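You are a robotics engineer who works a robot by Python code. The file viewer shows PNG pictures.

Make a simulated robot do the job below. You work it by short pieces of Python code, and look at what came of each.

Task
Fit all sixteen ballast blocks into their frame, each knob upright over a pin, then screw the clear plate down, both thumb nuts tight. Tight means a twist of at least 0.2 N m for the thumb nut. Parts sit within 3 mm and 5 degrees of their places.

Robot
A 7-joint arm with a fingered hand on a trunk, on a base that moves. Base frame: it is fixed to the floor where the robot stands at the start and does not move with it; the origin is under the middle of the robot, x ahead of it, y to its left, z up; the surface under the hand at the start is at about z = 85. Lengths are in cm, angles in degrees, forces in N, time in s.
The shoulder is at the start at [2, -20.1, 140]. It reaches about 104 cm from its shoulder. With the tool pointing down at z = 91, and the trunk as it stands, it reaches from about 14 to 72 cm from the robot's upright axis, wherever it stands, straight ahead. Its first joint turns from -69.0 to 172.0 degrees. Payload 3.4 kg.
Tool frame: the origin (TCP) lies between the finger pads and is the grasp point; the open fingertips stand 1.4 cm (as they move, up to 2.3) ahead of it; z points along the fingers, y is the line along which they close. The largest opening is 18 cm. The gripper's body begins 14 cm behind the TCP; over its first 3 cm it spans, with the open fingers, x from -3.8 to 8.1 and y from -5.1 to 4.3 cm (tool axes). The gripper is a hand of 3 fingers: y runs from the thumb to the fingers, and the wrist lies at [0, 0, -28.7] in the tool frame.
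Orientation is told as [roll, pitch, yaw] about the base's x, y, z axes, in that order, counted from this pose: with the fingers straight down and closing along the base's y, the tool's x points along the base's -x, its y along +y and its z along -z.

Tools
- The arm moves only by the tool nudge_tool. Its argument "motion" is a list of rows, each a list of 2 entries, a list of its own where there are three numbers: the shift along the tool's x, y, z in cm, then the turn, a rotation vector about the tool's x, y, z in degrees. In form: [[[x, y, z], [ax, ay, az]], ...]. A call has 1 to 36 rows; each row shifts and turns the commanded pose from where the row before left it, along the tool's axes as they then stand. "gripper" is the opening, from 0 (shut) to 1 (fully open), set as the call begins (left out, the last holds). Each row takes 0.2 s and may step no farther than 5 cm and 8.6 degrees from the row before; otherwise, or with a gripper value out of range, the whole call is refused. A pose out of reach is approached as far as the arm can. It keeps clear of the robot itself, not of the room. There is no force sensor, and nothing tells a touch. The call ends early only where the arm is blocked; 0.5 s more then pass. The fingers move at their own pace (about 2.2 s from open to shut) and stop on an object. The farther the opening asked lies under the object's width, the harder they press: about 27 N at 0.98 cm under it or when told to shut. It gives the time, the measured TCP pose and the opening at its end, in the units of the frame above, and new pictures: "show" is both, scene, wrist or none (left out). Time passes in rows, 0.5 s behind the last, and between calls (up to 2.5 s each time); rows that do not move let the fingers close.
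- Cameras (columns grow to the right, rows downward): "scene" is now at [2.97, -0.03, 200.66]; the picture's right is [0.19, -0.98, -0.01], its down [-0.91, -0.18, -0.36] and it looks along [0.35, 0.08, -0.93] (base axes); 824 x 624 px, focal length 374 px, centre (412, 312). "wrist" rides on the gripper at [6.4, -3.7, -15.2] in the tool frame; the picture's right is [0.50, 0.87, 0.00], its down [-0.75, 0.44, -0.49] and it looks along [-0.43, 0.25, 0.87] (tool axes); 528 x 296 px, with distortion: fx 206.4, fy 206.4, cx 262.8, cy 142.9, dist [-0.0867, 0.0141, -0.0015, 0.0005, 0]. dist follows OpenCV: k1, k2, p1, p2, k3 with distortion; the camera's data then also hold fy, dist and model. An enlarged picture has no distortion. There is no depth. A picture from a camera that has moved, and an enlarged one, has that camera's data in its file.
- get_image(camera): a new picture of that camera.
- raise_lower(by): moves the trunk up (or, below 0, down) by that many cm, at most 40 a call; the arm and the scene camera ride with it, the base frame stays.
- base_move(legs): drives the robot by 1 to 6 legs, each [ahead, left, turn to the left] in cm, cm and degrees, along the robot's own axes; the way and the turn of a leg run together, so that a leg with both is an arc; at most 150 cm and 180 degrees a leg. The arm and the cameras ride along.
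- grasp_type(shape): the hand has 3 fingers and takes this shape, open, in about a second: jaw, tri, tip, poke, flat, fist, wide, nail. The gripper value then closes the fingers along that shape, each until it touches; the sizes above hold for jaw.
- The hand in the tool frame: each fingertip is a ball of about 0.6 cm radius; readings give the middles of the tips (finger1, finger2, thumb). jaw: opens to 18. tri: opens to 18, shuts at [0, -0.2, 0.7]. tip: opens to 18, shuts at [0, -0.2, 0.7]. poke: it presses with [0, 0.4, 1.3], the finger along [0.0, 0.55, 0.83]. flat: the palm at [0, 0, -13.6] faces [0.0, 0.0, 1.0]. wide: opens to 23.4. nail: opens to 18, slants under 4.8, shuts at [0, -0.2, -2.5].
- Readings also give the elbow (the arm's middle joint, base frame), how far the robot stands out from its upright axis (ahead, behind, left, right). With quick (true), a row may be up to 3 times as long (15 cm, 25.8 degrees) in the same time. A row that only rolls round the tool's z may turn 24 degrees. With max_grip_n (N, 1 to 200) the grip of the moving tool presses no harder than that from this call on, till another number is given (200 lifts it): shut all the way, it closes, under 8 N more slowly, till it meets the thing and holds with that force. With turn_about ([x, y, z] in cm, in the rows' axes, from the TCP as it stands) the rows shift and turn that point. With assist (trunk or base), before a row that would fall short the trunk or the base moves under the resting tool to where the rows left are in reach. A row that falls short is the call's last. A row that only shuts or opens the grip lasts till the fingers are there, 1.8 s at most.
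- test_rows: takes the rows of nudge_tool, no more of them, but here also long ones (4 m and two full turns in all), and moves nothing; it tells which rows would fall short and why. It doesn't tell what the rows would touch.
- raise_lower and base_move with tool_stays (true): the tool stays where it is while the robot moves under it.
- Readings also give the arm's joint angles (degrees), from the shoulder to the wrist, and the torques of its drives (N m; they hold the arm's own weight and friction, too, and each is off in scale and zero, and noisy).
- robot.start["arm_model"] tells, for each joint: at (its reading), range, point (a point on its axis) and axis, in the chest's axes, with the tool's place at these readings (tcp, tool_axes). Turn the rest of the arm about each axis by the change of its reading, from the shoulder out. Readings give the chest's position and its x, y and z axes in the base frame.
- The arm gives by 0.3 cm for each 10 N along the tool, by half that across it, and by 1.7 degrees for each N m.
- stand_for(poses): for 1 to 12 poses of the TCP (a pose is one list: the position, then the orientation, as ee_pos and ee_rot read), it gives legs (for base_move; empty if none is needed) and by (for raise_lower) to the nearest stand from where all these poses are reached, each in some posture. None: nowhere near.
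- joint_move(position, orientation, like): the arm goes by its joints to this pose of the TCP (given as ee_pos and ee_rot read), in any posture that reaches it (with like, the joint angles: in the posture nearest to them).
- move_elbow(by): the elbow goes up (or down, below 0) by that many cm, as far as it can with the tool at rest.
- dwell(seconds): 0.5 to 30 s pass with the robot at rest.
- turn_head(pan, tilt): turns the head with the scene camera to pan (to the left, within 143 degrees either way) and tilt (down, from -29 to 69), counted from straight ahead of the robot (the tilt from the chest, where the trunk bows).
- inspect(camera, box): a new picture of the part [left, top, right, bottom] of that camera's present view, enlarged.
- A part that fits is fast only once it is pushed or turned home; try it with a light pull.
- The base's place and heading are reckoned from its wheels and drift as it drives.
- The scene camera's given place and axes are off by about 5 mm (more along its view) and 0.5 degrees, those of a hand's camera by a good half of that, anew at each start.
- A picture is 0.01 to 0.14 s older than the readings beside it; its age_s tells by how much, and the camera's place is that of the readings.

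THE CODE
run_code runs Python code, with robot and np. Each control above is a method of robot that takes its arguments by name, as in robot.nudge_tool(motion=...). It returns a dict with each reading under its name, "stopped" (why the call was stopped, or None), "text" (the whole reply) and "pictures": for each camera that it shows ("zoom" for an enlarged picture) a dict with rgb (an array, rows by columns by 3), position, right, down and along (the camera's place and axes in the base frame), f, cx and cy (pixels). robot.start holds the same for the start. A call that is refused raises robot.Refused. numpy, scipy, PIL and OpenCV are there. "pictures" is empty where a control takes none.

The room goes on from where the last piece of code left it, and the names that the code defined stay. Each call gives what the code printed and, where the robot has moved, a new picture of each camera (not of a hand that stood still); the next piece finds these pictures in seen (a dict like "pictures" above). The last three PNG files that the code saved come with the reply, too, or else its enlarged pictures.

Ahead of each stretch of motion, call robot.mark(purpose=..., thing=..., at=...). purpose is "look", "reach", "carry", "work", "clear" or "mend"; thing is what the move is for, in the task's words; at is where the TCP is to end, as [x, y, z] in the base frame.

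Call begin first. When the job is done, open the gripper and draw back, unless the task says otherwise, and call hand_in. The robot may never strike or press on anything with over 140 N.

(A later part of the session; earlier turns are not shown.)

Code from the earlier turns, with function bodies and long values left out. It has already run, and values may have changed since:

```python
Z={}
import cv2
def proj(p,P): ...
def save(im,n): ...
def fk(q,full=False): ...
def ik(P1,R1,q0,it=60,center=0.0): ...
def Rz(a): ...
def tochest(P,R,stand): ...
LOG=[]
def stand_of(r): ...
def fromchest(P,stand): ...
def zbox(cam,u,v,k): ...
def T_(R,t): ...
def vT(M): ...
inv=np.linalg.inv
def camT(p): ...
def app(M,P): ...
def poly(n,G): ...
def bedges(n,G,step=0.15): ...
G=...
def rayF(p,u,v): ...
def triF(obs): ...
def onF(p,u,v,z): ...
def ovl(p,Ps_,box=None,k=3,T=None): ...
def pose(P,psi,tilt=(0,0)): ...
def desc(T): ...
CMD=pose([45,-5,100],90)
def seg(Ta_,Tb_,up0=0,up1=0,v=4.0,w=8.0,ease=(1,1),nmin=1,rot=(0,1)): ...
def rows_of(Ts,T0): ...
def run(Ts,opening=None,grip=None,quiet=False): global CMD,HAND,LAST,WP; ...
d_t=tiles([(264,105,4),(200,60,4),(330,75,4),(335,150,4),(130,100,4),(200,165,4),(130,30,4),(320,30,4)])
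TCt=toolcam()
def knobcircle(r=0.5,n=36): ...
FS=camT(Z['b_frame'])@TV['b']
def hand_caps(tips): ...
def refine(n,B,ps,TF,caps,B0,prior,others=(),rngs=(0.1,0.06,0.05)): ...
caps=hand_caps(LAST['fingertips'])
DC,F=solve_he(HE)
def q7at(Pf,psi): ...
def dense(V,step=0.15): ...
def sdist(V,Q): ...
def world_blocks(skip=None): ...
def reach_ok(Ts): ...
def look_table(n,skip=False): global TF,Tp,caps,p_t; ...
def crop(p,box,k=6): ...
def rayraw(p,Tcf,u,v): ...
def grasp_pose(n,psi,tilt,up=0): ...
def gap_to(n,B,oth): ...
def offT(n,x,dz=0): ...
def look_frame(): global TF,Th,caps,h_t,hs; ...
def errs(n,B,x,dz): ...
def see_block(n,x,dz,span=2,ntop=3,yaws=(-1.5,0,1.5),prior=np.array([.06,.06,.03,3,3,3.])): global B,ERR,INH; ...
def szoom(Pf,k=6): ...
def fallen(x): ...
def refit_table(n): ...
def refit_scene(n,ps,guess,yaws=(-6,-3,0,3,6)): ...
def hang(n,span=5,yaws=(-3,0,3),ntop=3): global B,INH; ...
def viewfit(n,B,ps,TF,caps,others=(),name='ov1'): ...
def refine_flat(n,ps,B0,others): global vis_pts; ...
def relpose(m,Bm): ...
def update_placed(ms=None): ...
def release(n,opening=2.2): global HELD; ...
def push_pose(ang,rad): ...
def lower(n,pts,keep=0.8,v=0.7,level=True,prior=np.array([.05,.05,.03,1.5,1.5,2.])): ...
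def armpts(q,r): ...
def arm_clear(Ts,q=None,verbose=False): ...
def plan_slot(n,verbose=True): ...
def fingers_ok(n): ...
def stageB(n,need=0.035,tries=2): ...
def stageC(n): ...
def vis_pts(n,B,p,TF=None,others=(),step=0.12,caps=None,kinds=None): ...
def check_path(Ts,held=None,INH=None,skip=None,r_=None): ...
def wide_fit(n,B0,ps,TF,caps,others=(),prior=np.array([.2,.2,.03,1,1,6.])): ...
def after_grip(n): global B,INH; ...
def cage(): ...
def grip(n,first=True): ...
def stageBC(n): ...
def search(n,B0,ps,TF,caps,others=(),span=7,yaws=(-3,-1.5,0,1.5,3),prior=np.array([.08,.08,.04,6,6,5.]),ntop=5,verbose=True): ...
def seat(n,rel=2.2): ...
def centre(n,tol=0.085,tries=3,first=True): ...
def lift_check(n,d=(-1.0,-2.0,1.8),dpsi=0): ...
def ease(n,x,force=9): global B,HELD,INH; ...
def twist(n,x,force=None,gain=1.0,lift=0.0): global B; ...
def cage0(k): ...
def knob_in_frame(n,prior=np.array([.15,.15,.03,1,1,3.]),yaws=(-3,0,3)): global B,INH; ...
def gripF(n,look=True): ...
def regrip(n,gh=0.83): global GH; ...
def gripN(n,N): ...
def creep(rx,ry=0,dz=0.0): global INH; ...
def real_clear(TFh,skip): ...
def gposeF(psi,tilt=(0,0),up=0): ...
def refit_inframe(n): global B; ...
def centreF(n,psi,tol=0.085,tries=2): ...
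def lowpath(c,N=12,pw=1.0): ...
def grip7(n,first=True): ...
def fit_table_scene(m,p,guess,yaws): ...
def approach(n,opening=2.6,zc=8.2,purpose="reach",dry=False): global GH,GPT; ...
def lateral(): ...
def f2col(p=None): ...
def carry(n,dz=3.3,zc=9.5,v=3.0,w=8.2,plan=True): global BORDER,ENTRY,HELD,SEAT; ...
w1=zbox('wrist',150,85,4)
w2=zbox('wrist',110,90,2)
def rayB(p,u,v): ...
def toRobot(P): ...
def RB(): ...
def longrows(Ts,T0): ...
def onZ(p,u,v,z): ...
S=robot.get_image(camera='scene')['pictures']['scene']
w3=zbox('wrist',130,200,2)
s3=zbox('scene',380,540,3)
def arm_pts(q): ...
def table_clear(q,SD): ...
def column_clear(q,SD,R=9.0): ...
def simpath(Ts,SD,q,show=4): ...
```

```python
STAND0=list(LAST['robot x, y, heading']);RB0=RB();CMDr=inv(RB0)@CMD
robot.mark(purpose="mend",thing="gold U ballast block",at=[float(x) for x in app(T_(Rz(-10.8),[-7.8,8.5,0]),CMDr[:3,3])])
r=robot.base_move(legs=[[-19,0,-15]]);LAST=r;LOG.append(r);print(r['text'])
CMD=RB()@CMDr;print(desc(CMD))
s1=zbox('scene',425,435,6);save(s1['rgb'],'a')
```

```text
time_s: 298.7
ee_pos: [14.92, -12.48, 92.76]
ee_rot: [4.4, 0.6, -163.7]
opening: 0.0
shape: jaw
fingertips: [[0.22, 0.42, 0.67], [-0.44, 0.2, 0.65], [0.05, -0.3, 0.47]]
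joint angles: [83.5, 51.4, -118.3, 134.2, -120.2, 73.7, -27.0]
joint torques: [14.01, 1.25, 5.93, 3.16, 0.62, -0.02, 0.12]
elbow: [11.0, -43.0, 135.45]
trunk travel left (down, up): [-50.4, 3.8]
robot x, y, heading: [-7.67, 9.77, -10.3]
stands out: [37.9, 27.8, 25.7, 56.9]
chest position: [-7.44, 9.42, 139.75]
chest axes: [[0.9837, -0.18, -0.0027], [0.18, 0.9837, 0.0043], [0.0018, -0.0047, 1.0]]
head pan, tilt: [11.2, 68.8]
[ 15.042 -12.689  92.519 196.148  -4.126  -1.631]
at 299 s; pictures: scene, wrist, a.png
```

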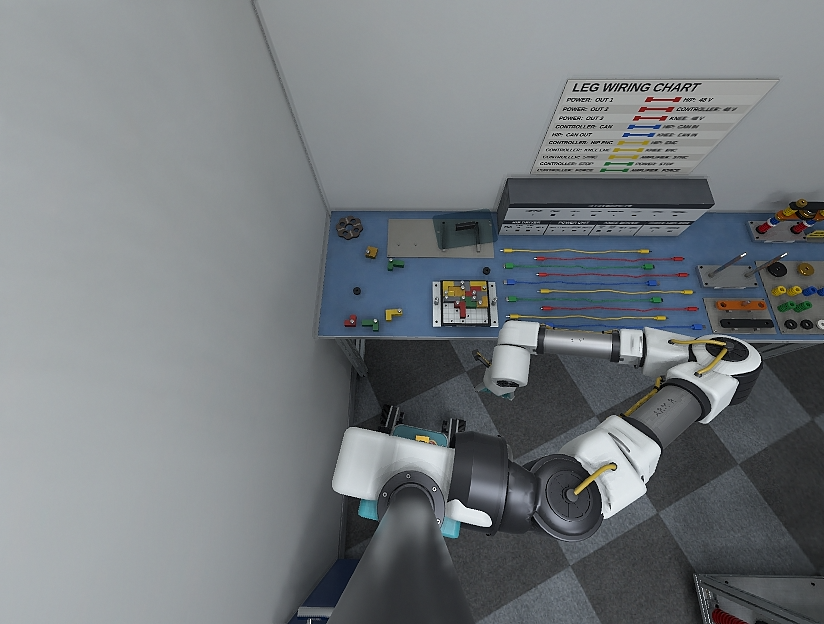

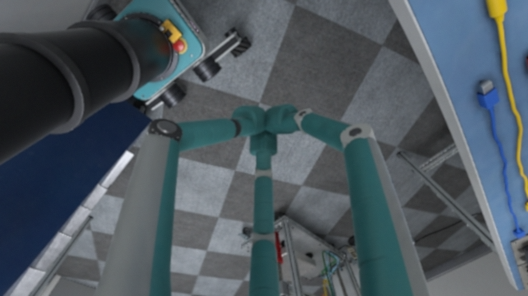

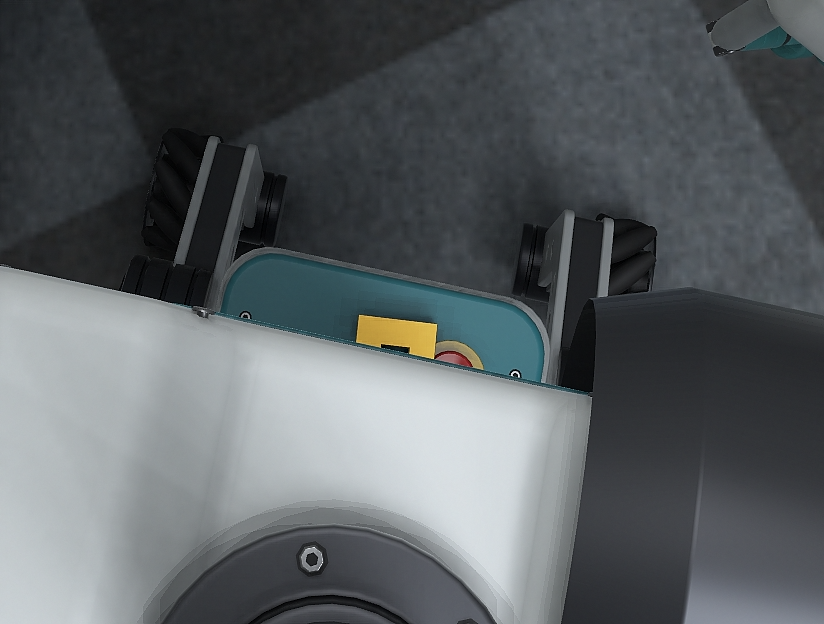

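```python
WP=robot.get_image(camera='wrist')['pictures']['wrist']
w1=zbox('wrist',172,36,6);w2=zbox('wrist',110,60,2)
Z['d_s']=s1;Z['d_w']=w1;Z['d_w2']=w2
Z['e_plate']=zbox('scene',465,240,6);Z['e_frame']=zbox('scene',465,290,6);Z['e_left']=zbox('scene',380,290,6)
save(cv2.resize(w1['rgb'],None,fx=2,fy=2,interpolation=cv2.INTER_CUBIC),'a');save(cv2.resize(w2['rgb'],None,fx=2,fy=2,interpolation=cv2.INTER_CUBIC),'b');save(Z['e_plate']['rgb'],'c')
```

```text
at 299 s; pictures: a.png, b.png, c.png
```

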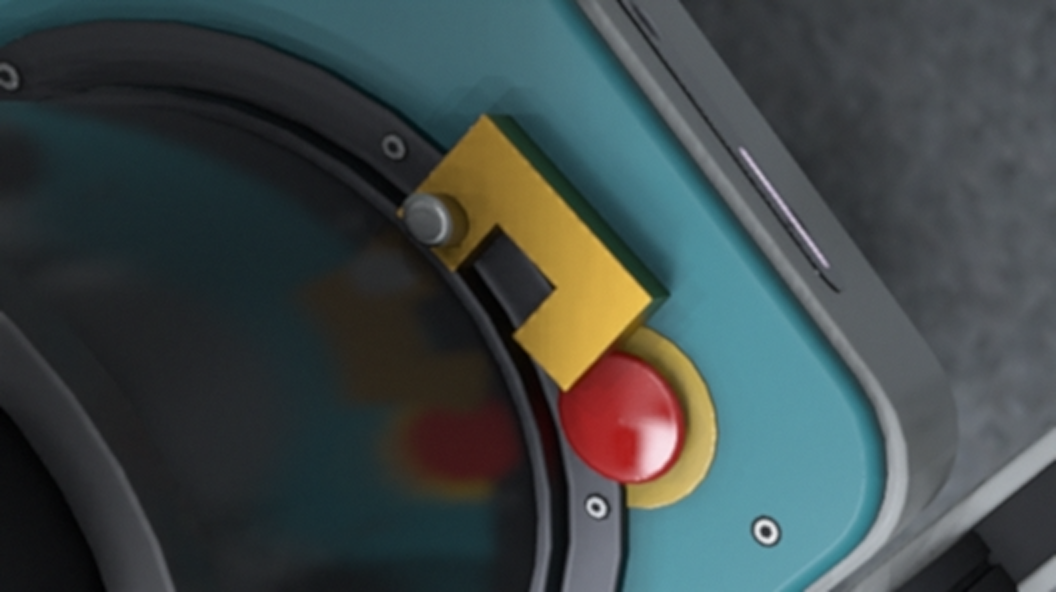

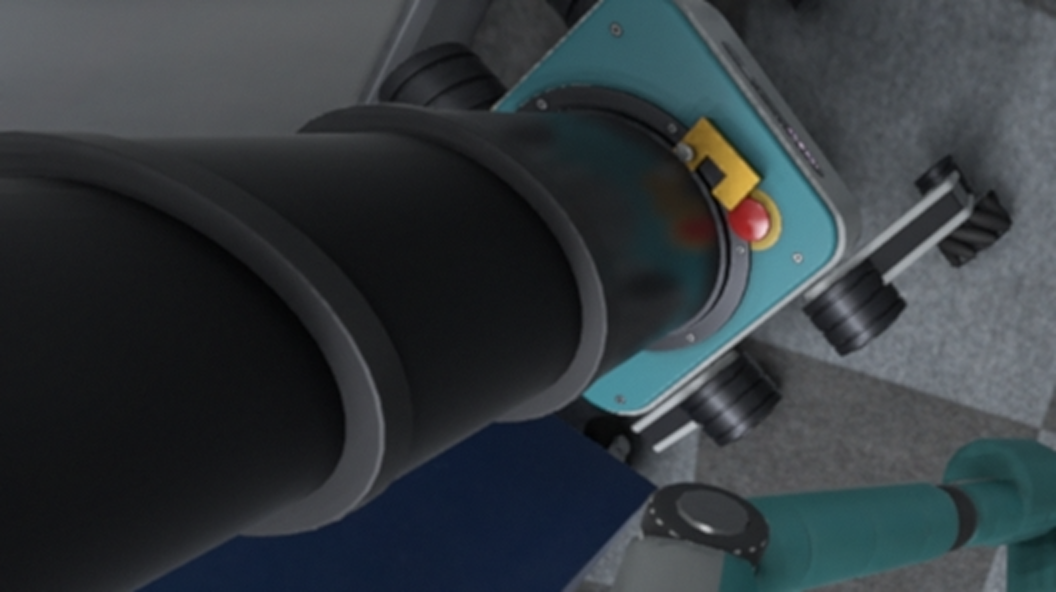

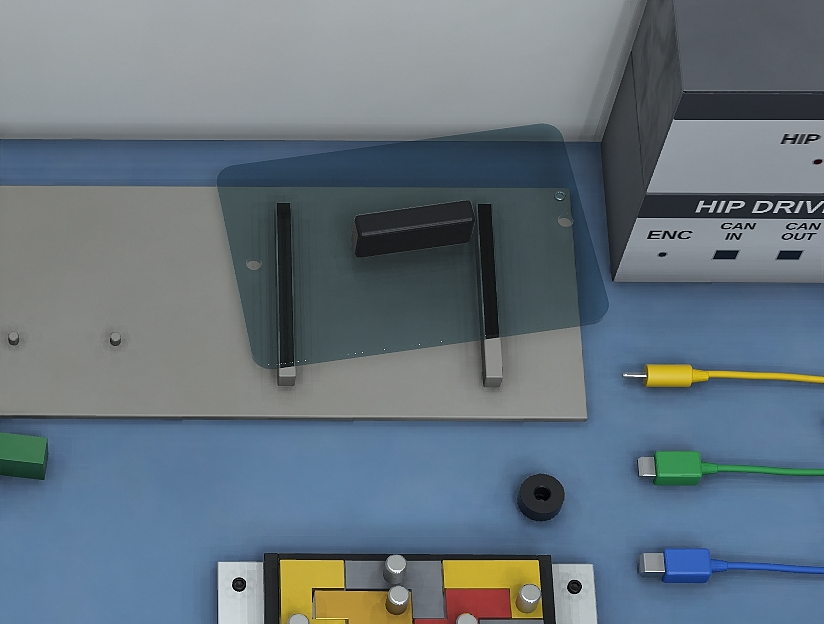

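```python
Cs=inv(RB0)@F@inv(FS)@RB0
def setR(p,cam):
    p['Tcf']=inv(camT(p)@DC)@RB() if cam=='w' else inv(Cs@inv(RB())@camT(p));return p
setR(w1,'w');setR(w2,'w');setR(s1,'s')
print(poly('goldU',G))
cw=np.array([[486,114],[654,298],[567,392],[514,335],[555,287],[497,225],[454,271]])/2;cs_=[[358,315],[437,322]]
for a,b in zip(cw[:2],cs_): print(triF([(w1,*a),(s1,*b)]))
print(triF([(w1,555/2,287/2),(s1,409,346)]),triF([(w1,497/2,225/2),(s1,381,344)]))
print('estop',triF([(w1,622/2,417/2),(s1,457,371)]),'screw',triF([(w1,766/2,531/2),(s1,516,375)]),triF([(w2,616/2,31/2),(s1,245,316)]))
```

```text
[[-4.452 -2.652]
 [ 0.852 -2.652]
 [ 0.852  0.852]
 [-0.852  0.852]
 [-0.852 -0.948]
 [-2.748 -0.948]
 [-2.748  0.852]
 [-4.452  0.852]]
(array([11.772,  1.875, 42.034]), array([0.076, 0.076]))
(array([12.353, -3.398, 42.294]), array([0.058, 0.058]))
(array([10.485, -1.843, 42.508]), array([0.062, 0.062])) (array([10.248, -0.003, 42.286]), array([0.055, 0.055]))
estop (array([ 9.619, -5.116, 42.492]), array([0.201, 0.201])) screw (array([10.2  , -9.189, 40.36 ]), array([0.114, 0.114])) (array([10.236,  9.304, 40.496]), array([0.003, 0.003]))
at 299 s; pictures: none, as the robot has not moved
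```

```python
n='goldU';B0=T_(Rz(96.3),[9.23,0.74,42.3])
o=refine(n,B0,[w1],None,None,B0,np.array([.3,.3,.15,2,2,3.]),rngs=(.3,.2,.12));BD=o[0];print(BD[:3,3],np.degrees(BD[:2,2]),np.degrees(np.arctan2(BD[1,0],BD[0,0])),o[1:3])
def sil(p,u,v):
    o,d=rayF(p,u,v);t=-(o[:2]@d[:2])/(d[:2]@d[:2]);P=o+t*d;return round(float(np.hypot(*P[:2])),2),round(float(P[2]),1)
for nm,pts in dict(low_l=[(540,111),(490,112)],low_r=[(640,353),(605,377)],mid_l=[(280,135),(180,140)],mid_r=[(470,431),(420,463)],top_r=[(220,543),(150,582)]).items(): print(nm,[sil(w2,u/2,v/2) for u,v in pts])
def oncyl(p,u,v,R):
    o,d=rayF(p,u,v);a=d[:2]@d[:2];b=o[:2]@d[:2];c=o[:2]@o[:2]-R*R;t=(-b-np.sqrt(b*b-a*c))/a;return o+t*d
for R in (8.2,8.5,9): print(R,oncyl(w2,603/2,300/2,R),oncyl(w2,410/2,420/2,R+.3))
print([onF(w1,u/2,v/2,40.4) for u,v in [(585,0),(700,150),(880,420)]])
cir=lambda R,z:np.c_[R*np.cos(np.radians(np.arange(0,360,2))),R*np.sin(np.radians(np.arange(0,360,2))),np.full(180,z)]
save(ovl(w1,[app(BD,bedges(n,G,0.1)[0]),cir(8.0,41.5),cir(9.5,41)],None,2),'a')
```

```text
[ 9.253  0.913 42.171] [ 0.306 -1.027] 94.68554982764968 (180, np.int64(138))
low_l [(8.36, 48.2), (8.2, 53.8)]
low_r [(7.84, 51.4), (7.93, 57.2)]
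mid_l [(7.11, 69.1), (6.97, 73.6)]
mid_r [(6.71, 69.9), (6.82, 73.9)]
top_r [(5.85, 83.0), (5.89, 85.5)]
8.2 [ 6.279 -5.274 63.119] [ 5.771 -6.241 79.784]
8.5 [ 6.605 -5.35  63.736] [ 6.134 -6.31  80.204]
9 [ 7.142 -5.476 64.755] [ 6.727 -6.422 80.889]
[array([15.273,  2.623, 40.4  ]), array([15.339, -1.32 , 40.4  ]), array([14.852, -8.717, 40.4  ])]
at 299 s; pictures: a.png
```

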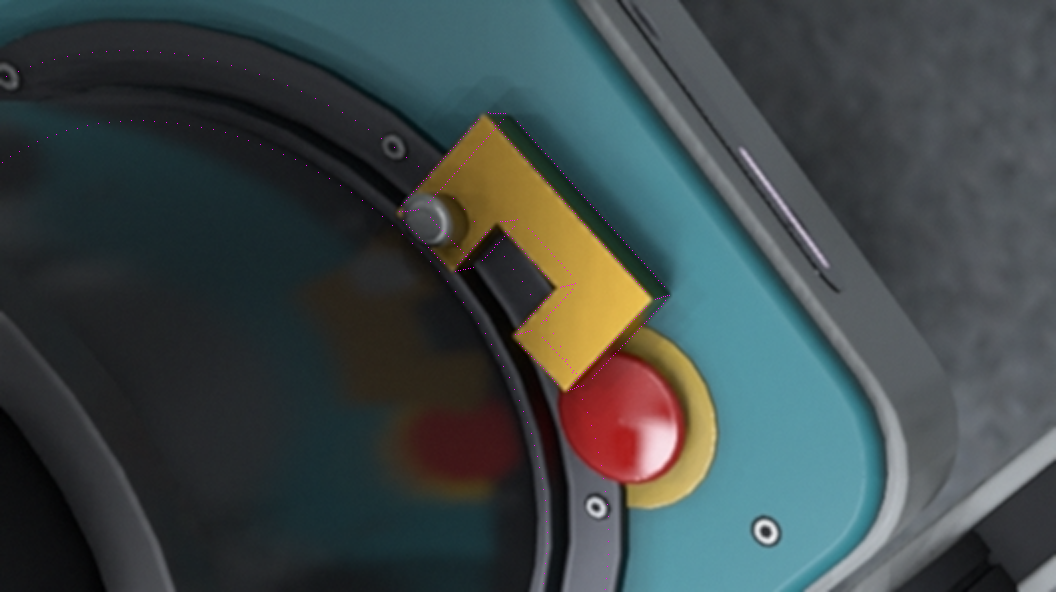

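```python
def tipsR(op): r=0.66+op/2.0;return np.array([[.866*r,.5*r,.7],[-.866*r,.5*r,.7],[0,-r,.7]])
def thumb_pose(P,op,sl,psi=270):
    T=pose([0,0,0],psi,(0,sl));T[:3,3]=np.array(P)-T[:3,:3]@tipsR(op)[2];return T
NOT=app(BD,[-1.8,0.0,0]);print('notch',NOT,'its back face',app(BD,[-1.8,-0.948,0]))
SDn=stand_of(LAST);SD=(SDn[0],SDn[1],SDn[2],SDn[3]-17)
T0=T_(np.eye(3),[0,0,-17])@CMD;Tpre=RB()@thumb_pose([10.6,NOT[1],46],14,22)
print(desc(inv(RB())@T0),desc(inv(RB())@Tpre))
def rseg(Ta,Tb,**k): return [RB()@T for T in seg(inv(RB())@Ta,inv(RB())@Tb,**k)]
Ts=rseg(T0,Tpre,up1=8,v=3,w=6);q,w=simpath(Ts,SD,np.array(LAST['joint angles']),3)
print([np.round(np.hypot(*app(inv(RB())@T,tipsR(14))[:,:2].T).min(),1) for T in Ts])
q,w=simpath(rseg(Tpre,RB()@thumb_pose([9.4,NOT[1],41.6],14,22),v=2),SD,q,3)
for T in [Tpre,RB()@thumb_pose([9.4,NOT[1],41.6],14,22)]: print(robot.test_rows(motion=longrows([T],CMD))['text'])
```

```text
notch [ 9.4   -0.881 42.138] its back face [10.345 -0.803 42.135]
[ 26.362 -18.036  75.519 206.448  -3.768  -2.342] [ 17.964  -0.881  43.78  270.      0.     22.   ]
2 [  78.   46. -121.  127. -121.   69.  -35.] 0.0 table [26.1 18.5 10.4 10.6 12.3  9.2 10.8] col [32.5 21.2 14.3 15.2 12.1 18.2] elbow [ 30. -45.  -7.]
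5 [  71.   35. -123.  116. -120.   63.  -46.] 0.0 table [19.9 12.1  5.2  5.4 11.4  9.9 12.4] col [30.2 19.9 12.7 12.5  8.7 15.3] elbow [ 33. -39. -12.]
8 [  65.   25. -125.  102. -116.   56.  -61.] 0.0 table [14.8  6.7  3.6  3.8 10.  12.1 14.1] col [27.5 19.2 11.8 10.2  5.7 12.7] elbow [ 34. -33. -17.]
11 [  57.   17. -126.   85. -107.   50.  -86.] 0.0 table [11.1  3.2  2.6  2.8  8.6 16.3 15. ] col [24.7 19.4 12.   8.9  3.7 11. ] elbow [ 32. -28. -22.]
14 [  49.   13. -125.   69.  -96.   47. -114.] 0.0 table [10.3  3.8  2.8  3.7  7.2 20.2 17. ] col [22.6 20.4 13.7  9.2  3.4 10.4] elbow [ 30. -25. -26.]
15 [  48.   12. -125.   67.  -95.   47. -118.] 0.0 table [10.3  4.1  2.9  4.1  7.1 20.6 17.3] col [22.4 20.5 13.9  9.3  3.4 10.3] elbow [ 29. -25. -26.]
[np.float64(25.1), np.float64(24.0), np.float64(22.4), np.float64(20.9), np.float64(19.4), np.float64(18.0), np.float64(16.6), np.float64(15.3), np.float64(14.1), np.float64(13.1), np.float64(12.2), np.float64(11.4), np.float64(10.9), np.float64(10.6), np.float64(10.6), np.float64(10.6)]
2 [  44.   10. -124.   59.  -94.   45. -123.] 0.0 table [11.1  5.9  5.2  7.6  9.5 24.1 20.4] col [20.3 19.3 13.   8.3  2.4  9.4] elbow [ 27. -24. -29.]
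3 [  43.   10. -124.   57.  -93.   45. -124.] 0.0 table [11.4  6.2  5.6  8.3 10.  24.7 20.9] col [19.8 19.1 12.8  8.2  2.2  9.2] elbow [ 27. -23. -29.]
would fall short: row 1 (row 1: joint 4 at its end (1 is at the shoulder); short by 2.3 cm and 3.0 degrees; the last pose is in reach with the trunk moved by -10.0 cm; with assist the robot looks for a place from which the rows are in reach)
fingertips at the last pose, as now bent (base frame): [[10.0, 6.2, 43.1], [9.7, 5.6, 43.1], [9.4, 6.1, 43.5]]
would fall short: row 1 (row 1: joint 4 at its end (1 is at the shoulder); short by 5.8 cm and 7.0 degrees; no clear posture reaches the last pose from here; it does with the base -7.1 cm ahead and 7.1 to the left and the trunk moved by -15.0; with assist the robot looks for a place from which the rows are in reach)
fingertips at the last pose, as now bent (base frame): [[8.8, 6.4, 38.7], [8.5, 5.8, 38.7], [8.2, 6.3, 39.1]]
at 299 s; pictures: scene, wrist
```

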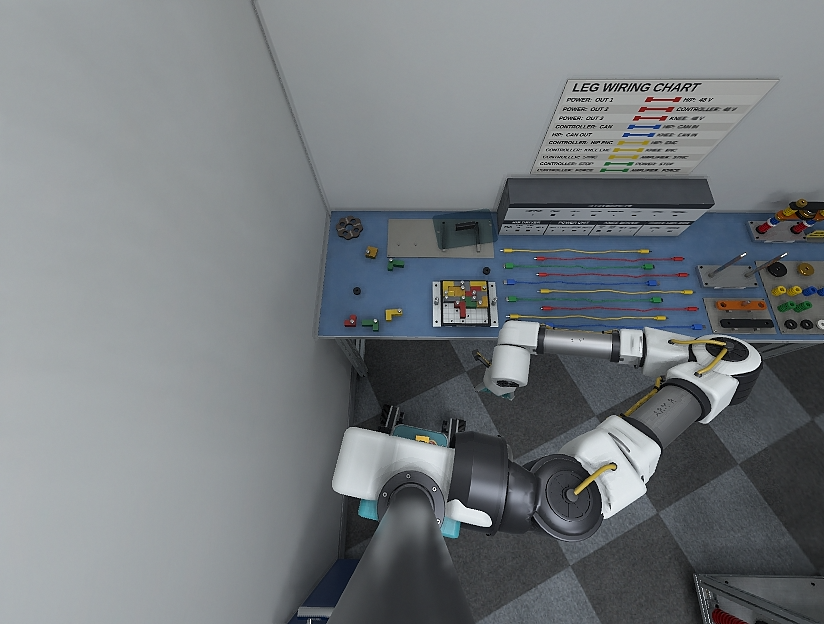

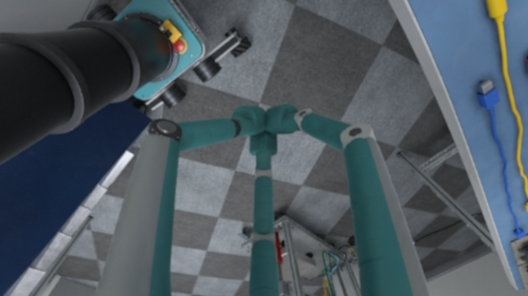

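```python
def probe(T):
    t=robot.test_rows(motion=longrows([T],CMD))['text'].split('\n')[0]
    return 'NO' if 'no clear' in t or 'keeps' in t or 'robot itself' in t else ('ok' if ('in reach with the trunk' in t or t.startswith('every') or 'another posture' in t) else t)
def tip_pose(P,psi,sl):
    T=pose([0,0,0],psi,(0,sl));T[:3,3]=np.array(P)-T[:3,:3]@[0,0,0.7];return RB()@T
print('deck',[(z,probe(tip_pose([13.5,-1,z],270,40))) for z in (43,42.5,42,41.6,41.2,40.9,40.5)])
print('column',[(x,probe(tip_pose([x,0,46],270,55))) for x in (11.5,11,10.5,10,9.5,9,8.5)])
print('front',[(x,probe(tip_pose([x,0,38.7],270,45))) for x in (19,18.5,18,17.5,17,16.5)])
```

```text
deck [(43, 'ok'), (42.5, 'ok'), (42, 'ok'), (41.6, 'ok'), (41.2, 'ok'), (40.9, 'NO'), (40.5, 'NO')]
column [(11.5, 'ok'), (11, 'ok'), (10.5, 'ok'), (10, 'ok'), (9.5, 'ok'), (9, 'NO'), (8.5, 'NO')]
front [(19, 'ok'), (18.5, 'ok'), (18, 'ok'), (17.5, 'ok'), (17, 'ok'), (16.5, 'ok')]
at 299 s; pictures: scene, wrist
```

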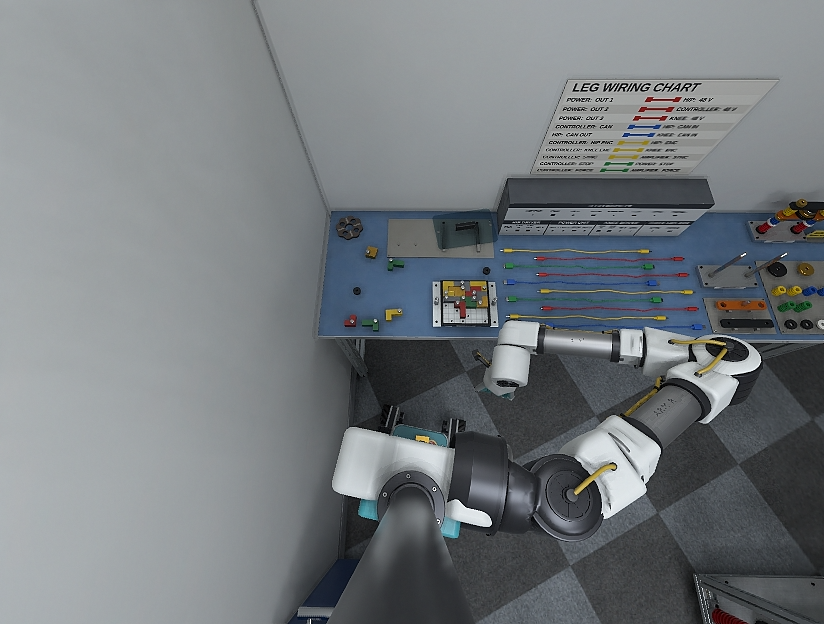

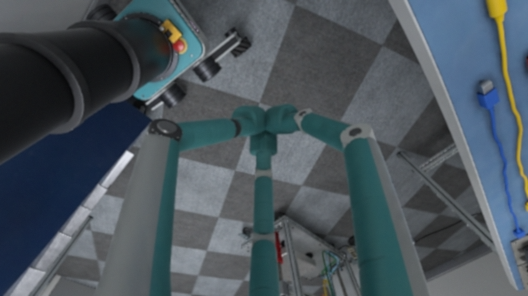

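```python
robot.mark(purpose="mend",thing="gold U ballast block",at=[float(x) for x in Tpre[:3,3]])
z0=LAST['chest position'][2];r=robot.raise_lower(by=-16);LAST=r;LOG.append(r);print(r['text'])
CMD=T_(np.eye(3),[0,0,-16])@CMD;print(desc(CMD))
Ts=rseg(CMD,Tpre,up1=8,v=3,w=6);q,w=simpath(Ts,stand_of(LAST),np.array(LAST['joint angles']),4);assert w>2 and reach_ok(Ts)
run(Ts,opening=14);print(toRobot(LAST['ee_pos']),LAST['elbow'],LAST['chest position'])
```

```text
time_s: 301.1
ee_pos: [15.0, -12.45, 76.68]
ee_rot: [4.4, 0.6, -163.7]
opening: 0.0
shape: jaw
fingertips: [[0.22, 0.42, 0.67], [-0.44, 0.2, 0.65], [0.05, -0.3, 0.47]]
joint angles: [60.5, 57.6, -90.9, 136.2, -125.0, 87.0, -35.7]
joint torques: [11.45, 4.13, 6.72, 3.89, 0.7, 0.09, 0.02]
elbow: [5.59, -44.2, 111.31]
trunk travel left (down, up): [-34.4, 19.8]
robot x, y, heading: [-7.66, 9.77, -10.2]
stands out: [36.0, 27.8, 25.7, 58.2]
chest position: [-6.36, 9.17, 123.95]
chest axes: [[0.9829, -0.1793, -0.0409], [0.1796, 0.9837, 0.0045], [0.0394, -0.0118, 0.9992]]
head pan, tilt: [11.2, 68.8]
[ 15.042 -12.689  76.519 196.148  -4.126  -1.631]
3 [  54.   49.  -97.  125. -128.   80.  -48.] 0.0 table [23.4 16.1  9.1  9.3 12.2  9.4 11.3] col [30.4 20.  12.7 13.4 10.  16.3] elbow [ 24. -46. -16.]
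7 [  49.   36. -103.  108. -127.   72.  -65.] 0.0 table [17.1  9.9  4.1  4.3 10.3 11.  13.5] col [26.5 18.5 10.9  9.9  5.6 12.4] elbow [ 26. -40. -22.]
11 [  43.   23. -106.   85. -120.   62.  -92.] 0.0 table [13.5  7.   2.9  3.1  8.6 16.2 14.9] col [22.3 18.2 10.9  7.9  2.6 10. ] elbow [ 26. -32. -27.]
15 [  38.   16. -107.   66. -110.   56. -120.] 0.0 table [13.2  7.4  3.7  4.2  7.1 20.6 17.3] col [20.  19.1 12.9  8.2  2.3  9.3] elbow [ 24. -27. -30.]
t 304.8 open 14.08 cmd [  9.848   5.692  43.78  259.7     3.934  21.645] hand-cmd [-0.216  0.373 -0.123  0.049  0.058 -0.251]
   q [39.5, 16.4, -105.5, 66.9, -111.6, 57.7, -119.0] tq [11.92, -0.89, 4.69, 4.55, 0.66, -0.03, -0.03] tips [[6.58, 3.82, 0.8], [-6.76, 3.75, 0.7], [-0.09, -7.58, 0.74]] trunk 19.8
[17.829 -0.571 43.78 ] [12.48, -21.77, 93.36] [-6.41, 9.37, 123.83]
at 305 s; pictures: scene, wrist
```

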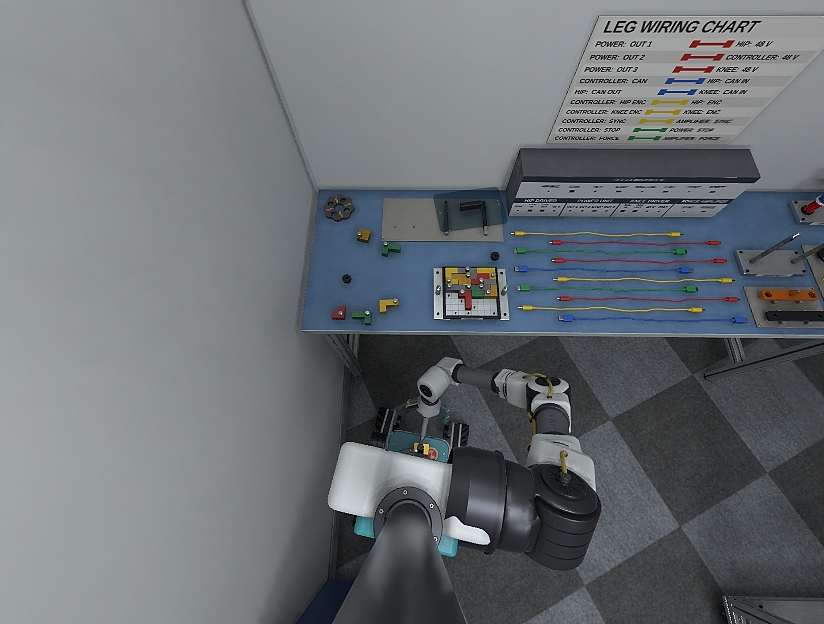

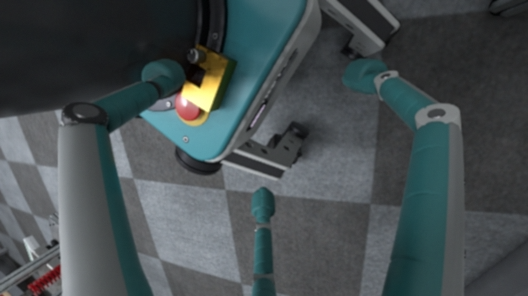

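```python
def see_deck(guess,boxes=None,prior=np.array([.4,.4,.3,2,2,4.]),rngs=(.3,.2,.1,.06),name='a'):
    global BD,TR,d_t,caps
    W=robot.get_image(camera='wrist')['pictures']['wrist'];c=proj(W,app(RB()@guess,[-1.8,-0.9,-0.5]))
    d_t=[setR(zbox('wrist',*c,3.6),'w')];TR=inv(d_t[0]['Tcf'])@TCt;caps=hand_caps(LAST['fingertips']);best=None
    for dx in (-.4,0,.4):
        for dy in (-.4,0,.4):
            B0=T_(np.eye(3),[dx,dy,0])@guess;o=refine(n,B0,d_t,TR,caps,B0,prior,rngs=rngs)
            if best is None or o[2]>best[2]: best=o
    BD=best[0];print('block',BD[:3,3],'tilt',np.degrees(BD[:2,2]),'yaw',round(np.degrees(np.arctan2(BD[1,0],BD[0,0])),2),best[1:3],best[3])
    print('hand',desc(TR),'seen minus cmd',desc(TR)-desc(inv(RB())@CMD));print('tips in block axes',app(inv(BD)@TR,LAST['fingertips']))
    P,D,K=vis_pts(n,BD,d_t[0],TR,(),0.08,caps)
    save(ovl(d_t[0],[app(BD,P),app(BD,knobcircle()[0])]+[app(TR,t+0.6*np.c_[np.cos(np.linspace(0,6.28,40)),np.sin(np.linspace(0,6.28,40)),np.zeros(40)]) for t in np.array(LAST['fingertips'])],None,2),name)
see_deck(BD);save(zbox('scene',425,440,6)['rgb'],'b')
```

```text
block [ 9.001  0.815 41.853] tilt [ 0.104 -0.981] yaw 94.56 (172, np.int64(146)) [0.012 0.027 0.051 0.367 0.362 0.237]
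hand [ 17.677  -0.567  43.656 270.03    0.14   21.738] seen minus cmd [-0.279  0.325 -0.124  0.03   0.14  -0.262]
tips in block axes [[  4.232 -12.304  -0.406]
 [ -9.06  -11.215  -0.093]
 [ -1.513  -1.237   3.95 ]]
at 305 s; pictures: a.png, b.png
```

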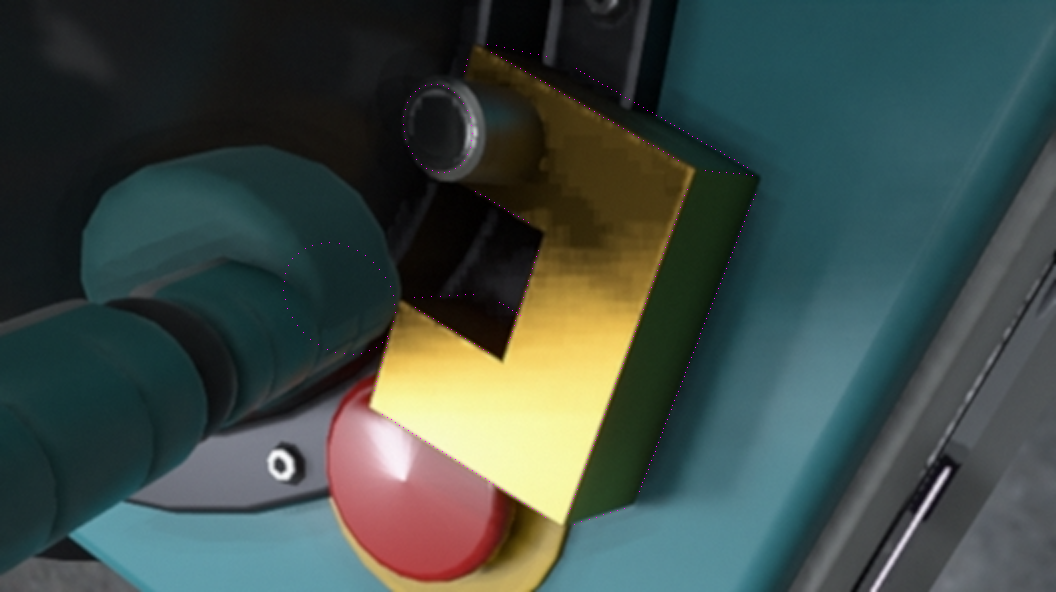

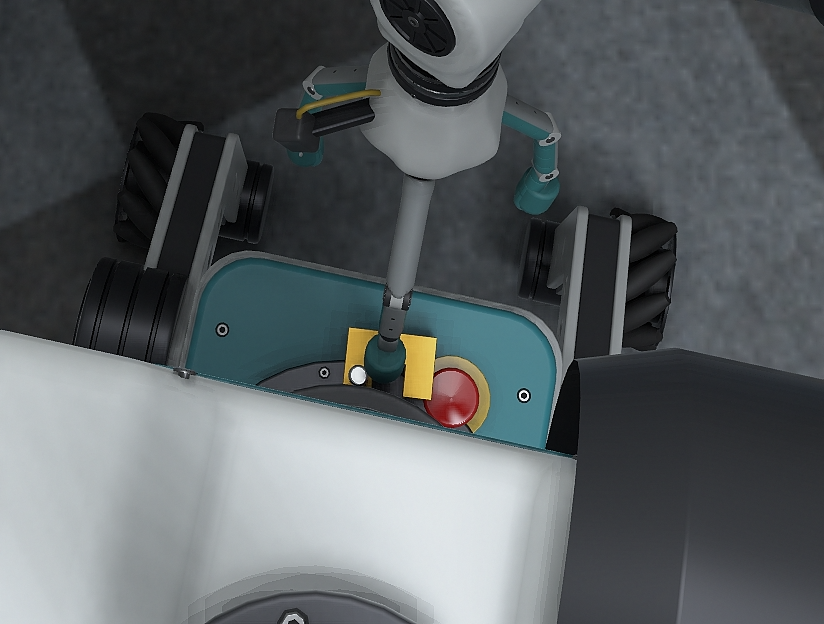

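```python
def shiftR(d): return RB()@T_(np.eye(3),d)@inv(RB())@CMD
tip=app(TR,tipsR(14)[2]);want=app(BD,[-1.8,-0.08,-0.55]);d=want-tip;print(tip,want,d)
Ts=rseg(CMD,shiftR(d),up1=3.0,v=1.0);print(len(Ts));assert reach_ok(Ts)
robot.mark(purpose="mend",thing="gold U ballast block",at=[float(x) for x in Ts[-1][:3,3]])
run(Ts);see_deck(BD);save(zbox('scene',425,440,6)['rgb'],'b')
```

```text
[10.303 -0.573 45.843] [ 9.223 -0.964 41.272] [-1.079 -0.39  -4.57 ]
8
t 307.5 open 14.09 cmd [  8.716   5.501  39.209 259.7     3.934  21.645] hand-cmd [-0.02   0.257  0.054  0.198  0.078 -0.171]
   q [35.3, 13.3, -105.1, 56.5, -110.4, 53.6, -125.3] tq [12.63, -0.68, 4.24, 4.03, 0.75, 0.08, -0.06] tips [[6.58, 3.82, 0.8], [-6.76, 3.75, 0.7], [-0.09, -7.58, 0.74]] trunk 19.8
block [ 9.092  0.766 41.83 ] tilt [ 0.187 -0.09 ] yaw 94.9 (134, np.int64(99)) [0.011 0.024 0.041 0.507 0.295 0.2  ]
hand [ 16.812  -1.037  39.262 270.179   0.147  21.82 ] seen minus cmd [-0.065  0.245  0.053  0.179  0.147 -0.18 ]
tips in block axes [[  3.832 -11.337  -4.678]
 [ -9.46  -10.202  -4.587]
 [ -1.947  -0.244  -0.433]]
at 307 s; pictures: scene, wrist, a.png, b.png
```

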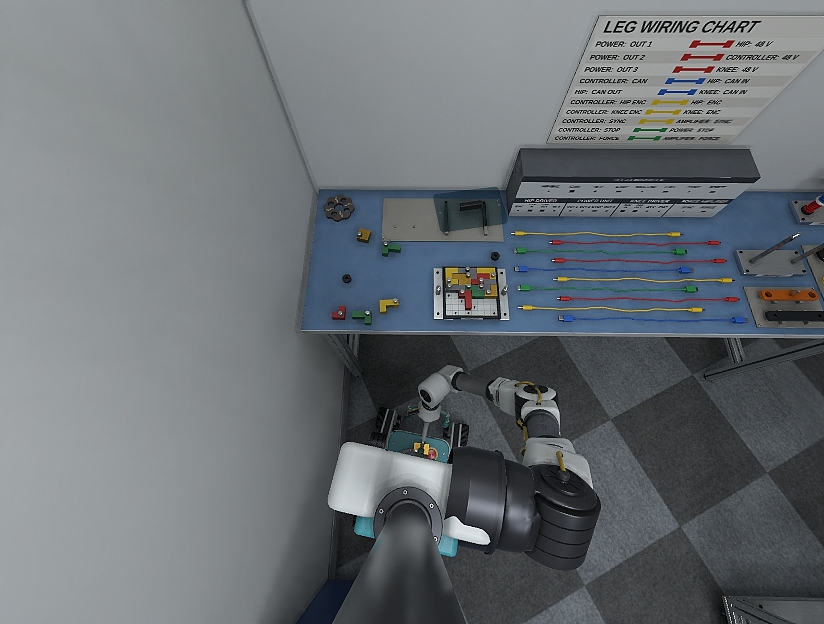

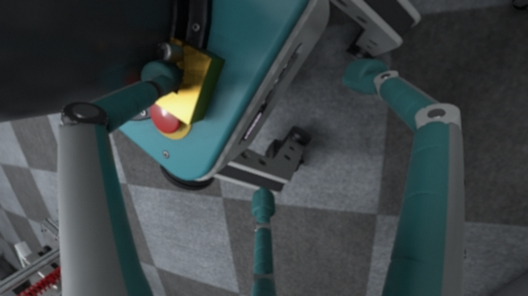

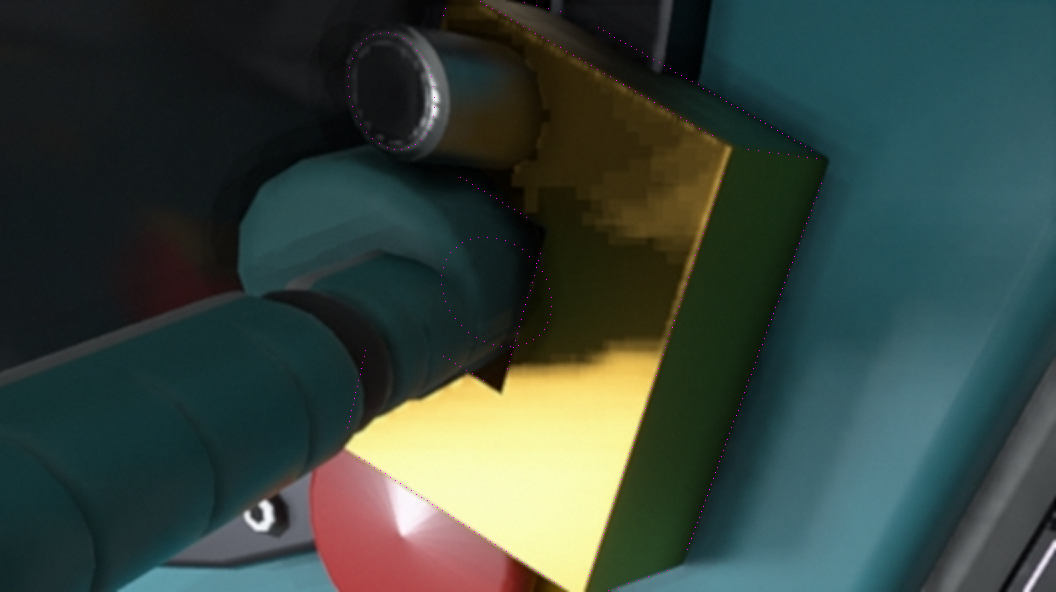

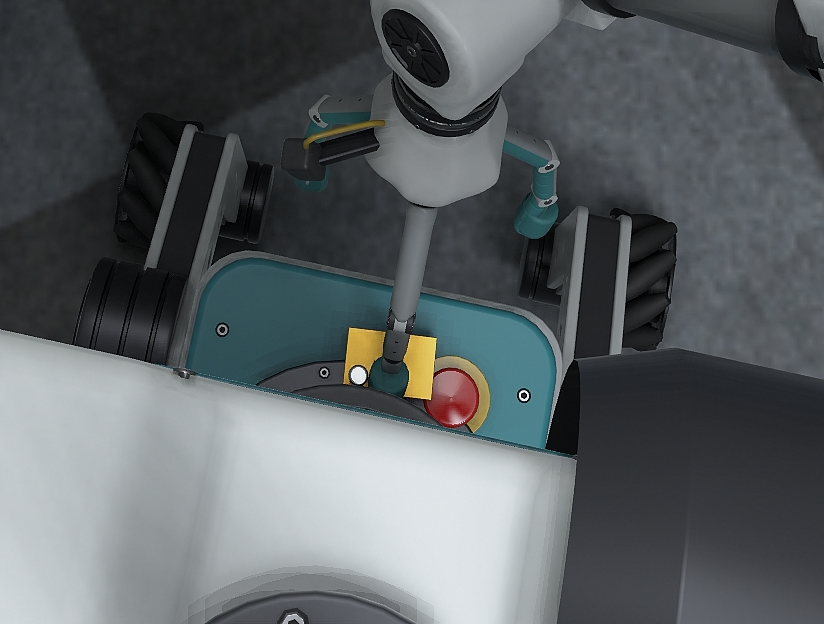

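```python
Ts=[shiftR(d) for d in [(0.1,0.05,-0.2),(0.45,0.12,-0.3),(1.0,0.2,-0.3),(1.65,0.27,-0.3),(2.3,0.33,-0.3),(2.8,0.38,-0.3),(3.05,0.4,-0.3)]];assert reach_ok(Ts)
robot.mark(purpose="mend",thing="gold U ballast block",at=[float(x) for x in Ts[-1][:3,3]])
run(Ts);see_deck(T_(np.eye(3),[2.95,0.2,0])@BD);save(zbox('scene',425,440,6)['rgb'],'b')
```

```text
t 309.2 open 13.84 cmd [ 11.788   5.349  38.909 259.7     3.934  21.645] hand-cmd [-0.095  0.33   0.025  0.031  0.039 -0.154]
   q [35.9, 11.4, -103.5, 51.3, -107.6, 54.4, -130.3] tq [14.63, -1.85, 4.69, 3.13, 0.46, -0.28, 0.15] tips [[6.58, 3.82, 0.8], [-6.76, 3.75, 0.7], [0.03, -7.46, 0.72]] trunk 19.8
block [11.979  1.111 41.666] tilt [-0.566  0.302] yaw 101.41 (137, np.int64(108)) [0.011 0.022 0.027 0.256 0.233 0.224]
hand [ 19.775  -0.579  38.934 270.012   0.104  21.83 ] seen minus cmd [-0.152  0.304  0.025  0.012  0.104 -0.17 ]
tips in block axes [[  2.648 -11.752  -4.965]
 [-10.424  -9.085  -4.941]
 [ -1.744  -0.257  -0.64 ]]
at 309 s; pictures: scene, wrist, a.png, b.png
```

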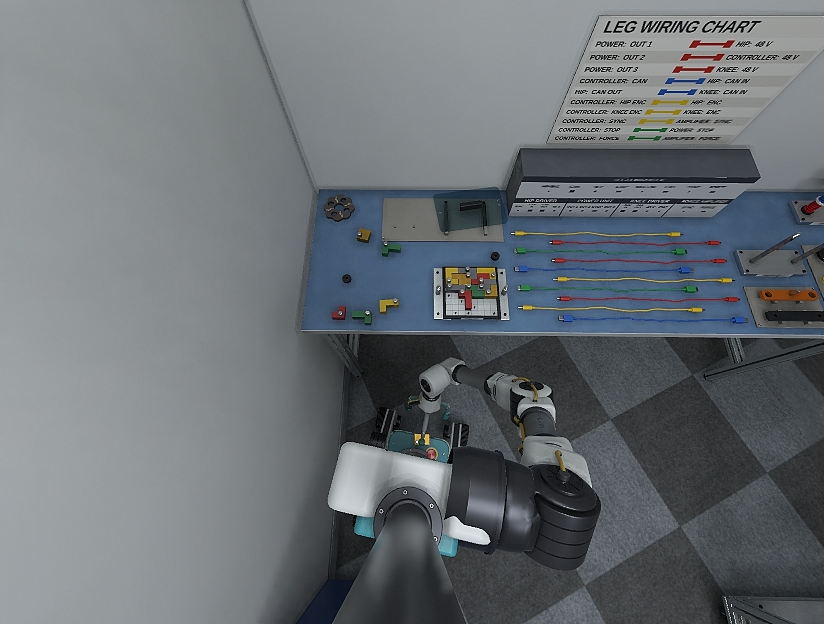

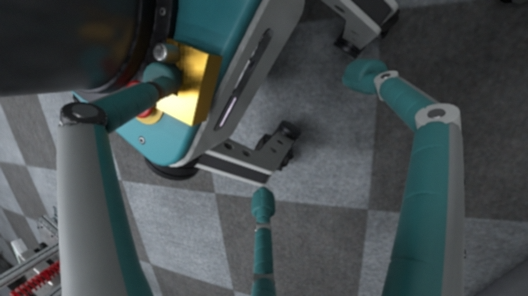

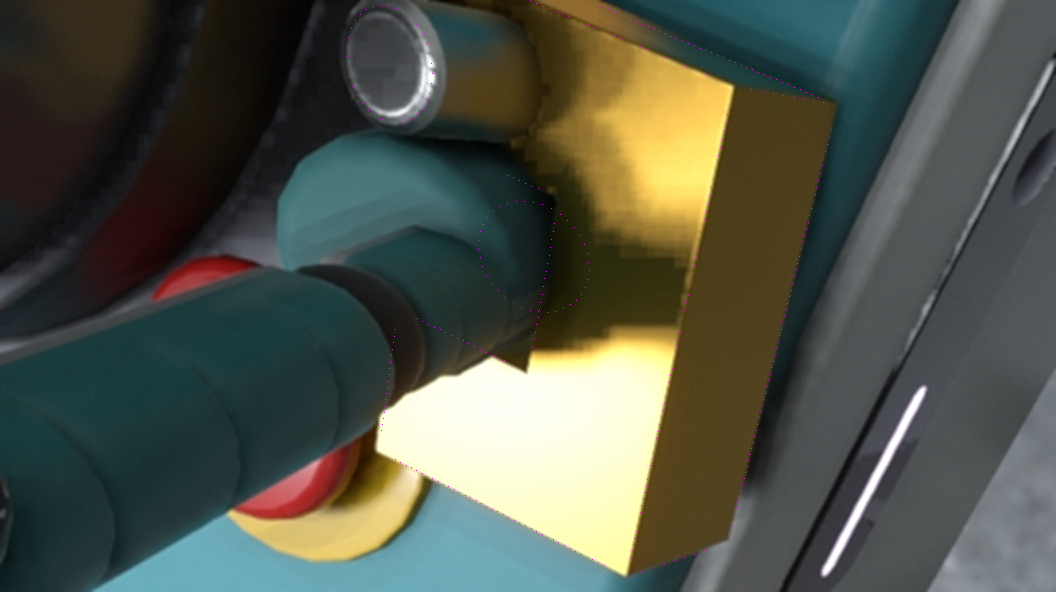

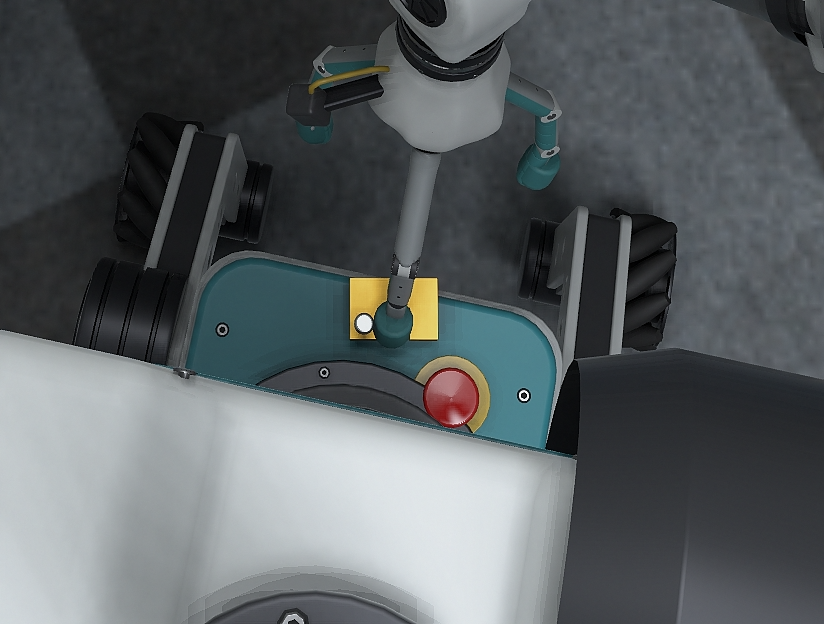

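```python
def bodygrip(Bm,op,sl,th=(-1.8,0.02,-0.5),up=0):
    # tool pose for the thumb in the U's notch and both fingers on its long face; the hand leans toward that face
    T=pose([0,0,0],180,(sl,0));T[:3,3]=np.array(th)+[0,0,up]-T[:3,:3]@tipsR(op)[2]
    return T_(Rz(np.degrees(np.arctan2(Bm[1,0],Bm[0,0]))),Bm[:3,3])@T
Tg=bodygrip(BD,3.9,11);print(desc(Tg),app(inv(BD)@Tg,tipsR(3.9)))
Ts=[shiftR(d) for d in [(-0.12,0,0.3),(-0.15,0,1.1),(-0.1,0,2.0),(0,0,2.6)]]
robot.mark(purpose="mend",thing="gold U ballast block",at=[float(x) for x in (RB()@Tg)[:3,3]])
run(Ts,quiet=True)
dg=desc(Tg);T2=RB()@pose([18.3,dg[1],dg[2]+3.6],dg[3],dg[4:]);Ts=rseg(CMD,T2,up0=1.5,v=1.2,w=4,nmin=6);assert reach_ok(Ts)
run(Ts,opening=3.9);see_deck(BD)
e=desc(TR)-desc(inv(RB())@CMD)
for up in (1.6,0):
    print(robot.test_rows(motion=rows_of(rseg(CMD,RB()@T_(np.eye(3),-e[:3])@bodygrip(BD,3.9,11,up=up),up1=1.5,v=1.2),CMD))['text'])
```

```text
[ 14.958  -0.124  41.355 281.405  -2.175  10.783] [[ 0.469 -3.812 -1.277]
 [-4.051 -3.812 -1.309]
 [-1.796  0.024 -0.513]]
t 312.4 open 3.66 cmd [ 10.323   6.386  44.955 271.105  -0.212  10.998] hand-cmd [-0.025  0.246 -0.082  0.29   0.069 -0.168]
   q [43.1, 15.5, -111.6, 78.0, -127.3, 58.3, -109.6] tq [12.23, -1.55, 4.86, 5.21, 0.84, 0.1, 0.05] tips [[1.91, 1.11, 0.58], [-1.81, 1.02, 0.57], [0.02, -2.05, 0.59]] trunk 19.8
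block [11.99   1.018 41.726] tilt [-0.366 -0.06 ] yaw 101.47 (131, np.int64(115)) [0.01  0.012 0.061 0.249 0.333 0.178]
hand [ 18.232   0.11   44.873 281.68   -2.035  10.613] seen minus cmd [-0.068  0.234 -0.082  0.274  0.14  -0.17 ]
tips in block axes [[-0.216 -6.928  2.329]
 [-3.936 -6.854  2.345]
 [-2.118 -3.832  2.926]]
every row is in reach
fingertips at the last pose, as now bent (base frame): [[7.9, 8.8, 42.4], [7.9, 5.1, 42.4], [4.8, 6.9, 43.0]]
every row is in reach
fingertips at the last pose, as now bent (base frame): [[7.9, 8.8, 40.8], [7.9, 5.1, 40.8], [4.8, 6.8, 41.4]]
at 312 s; pictures: scene, wrist, a.png
```

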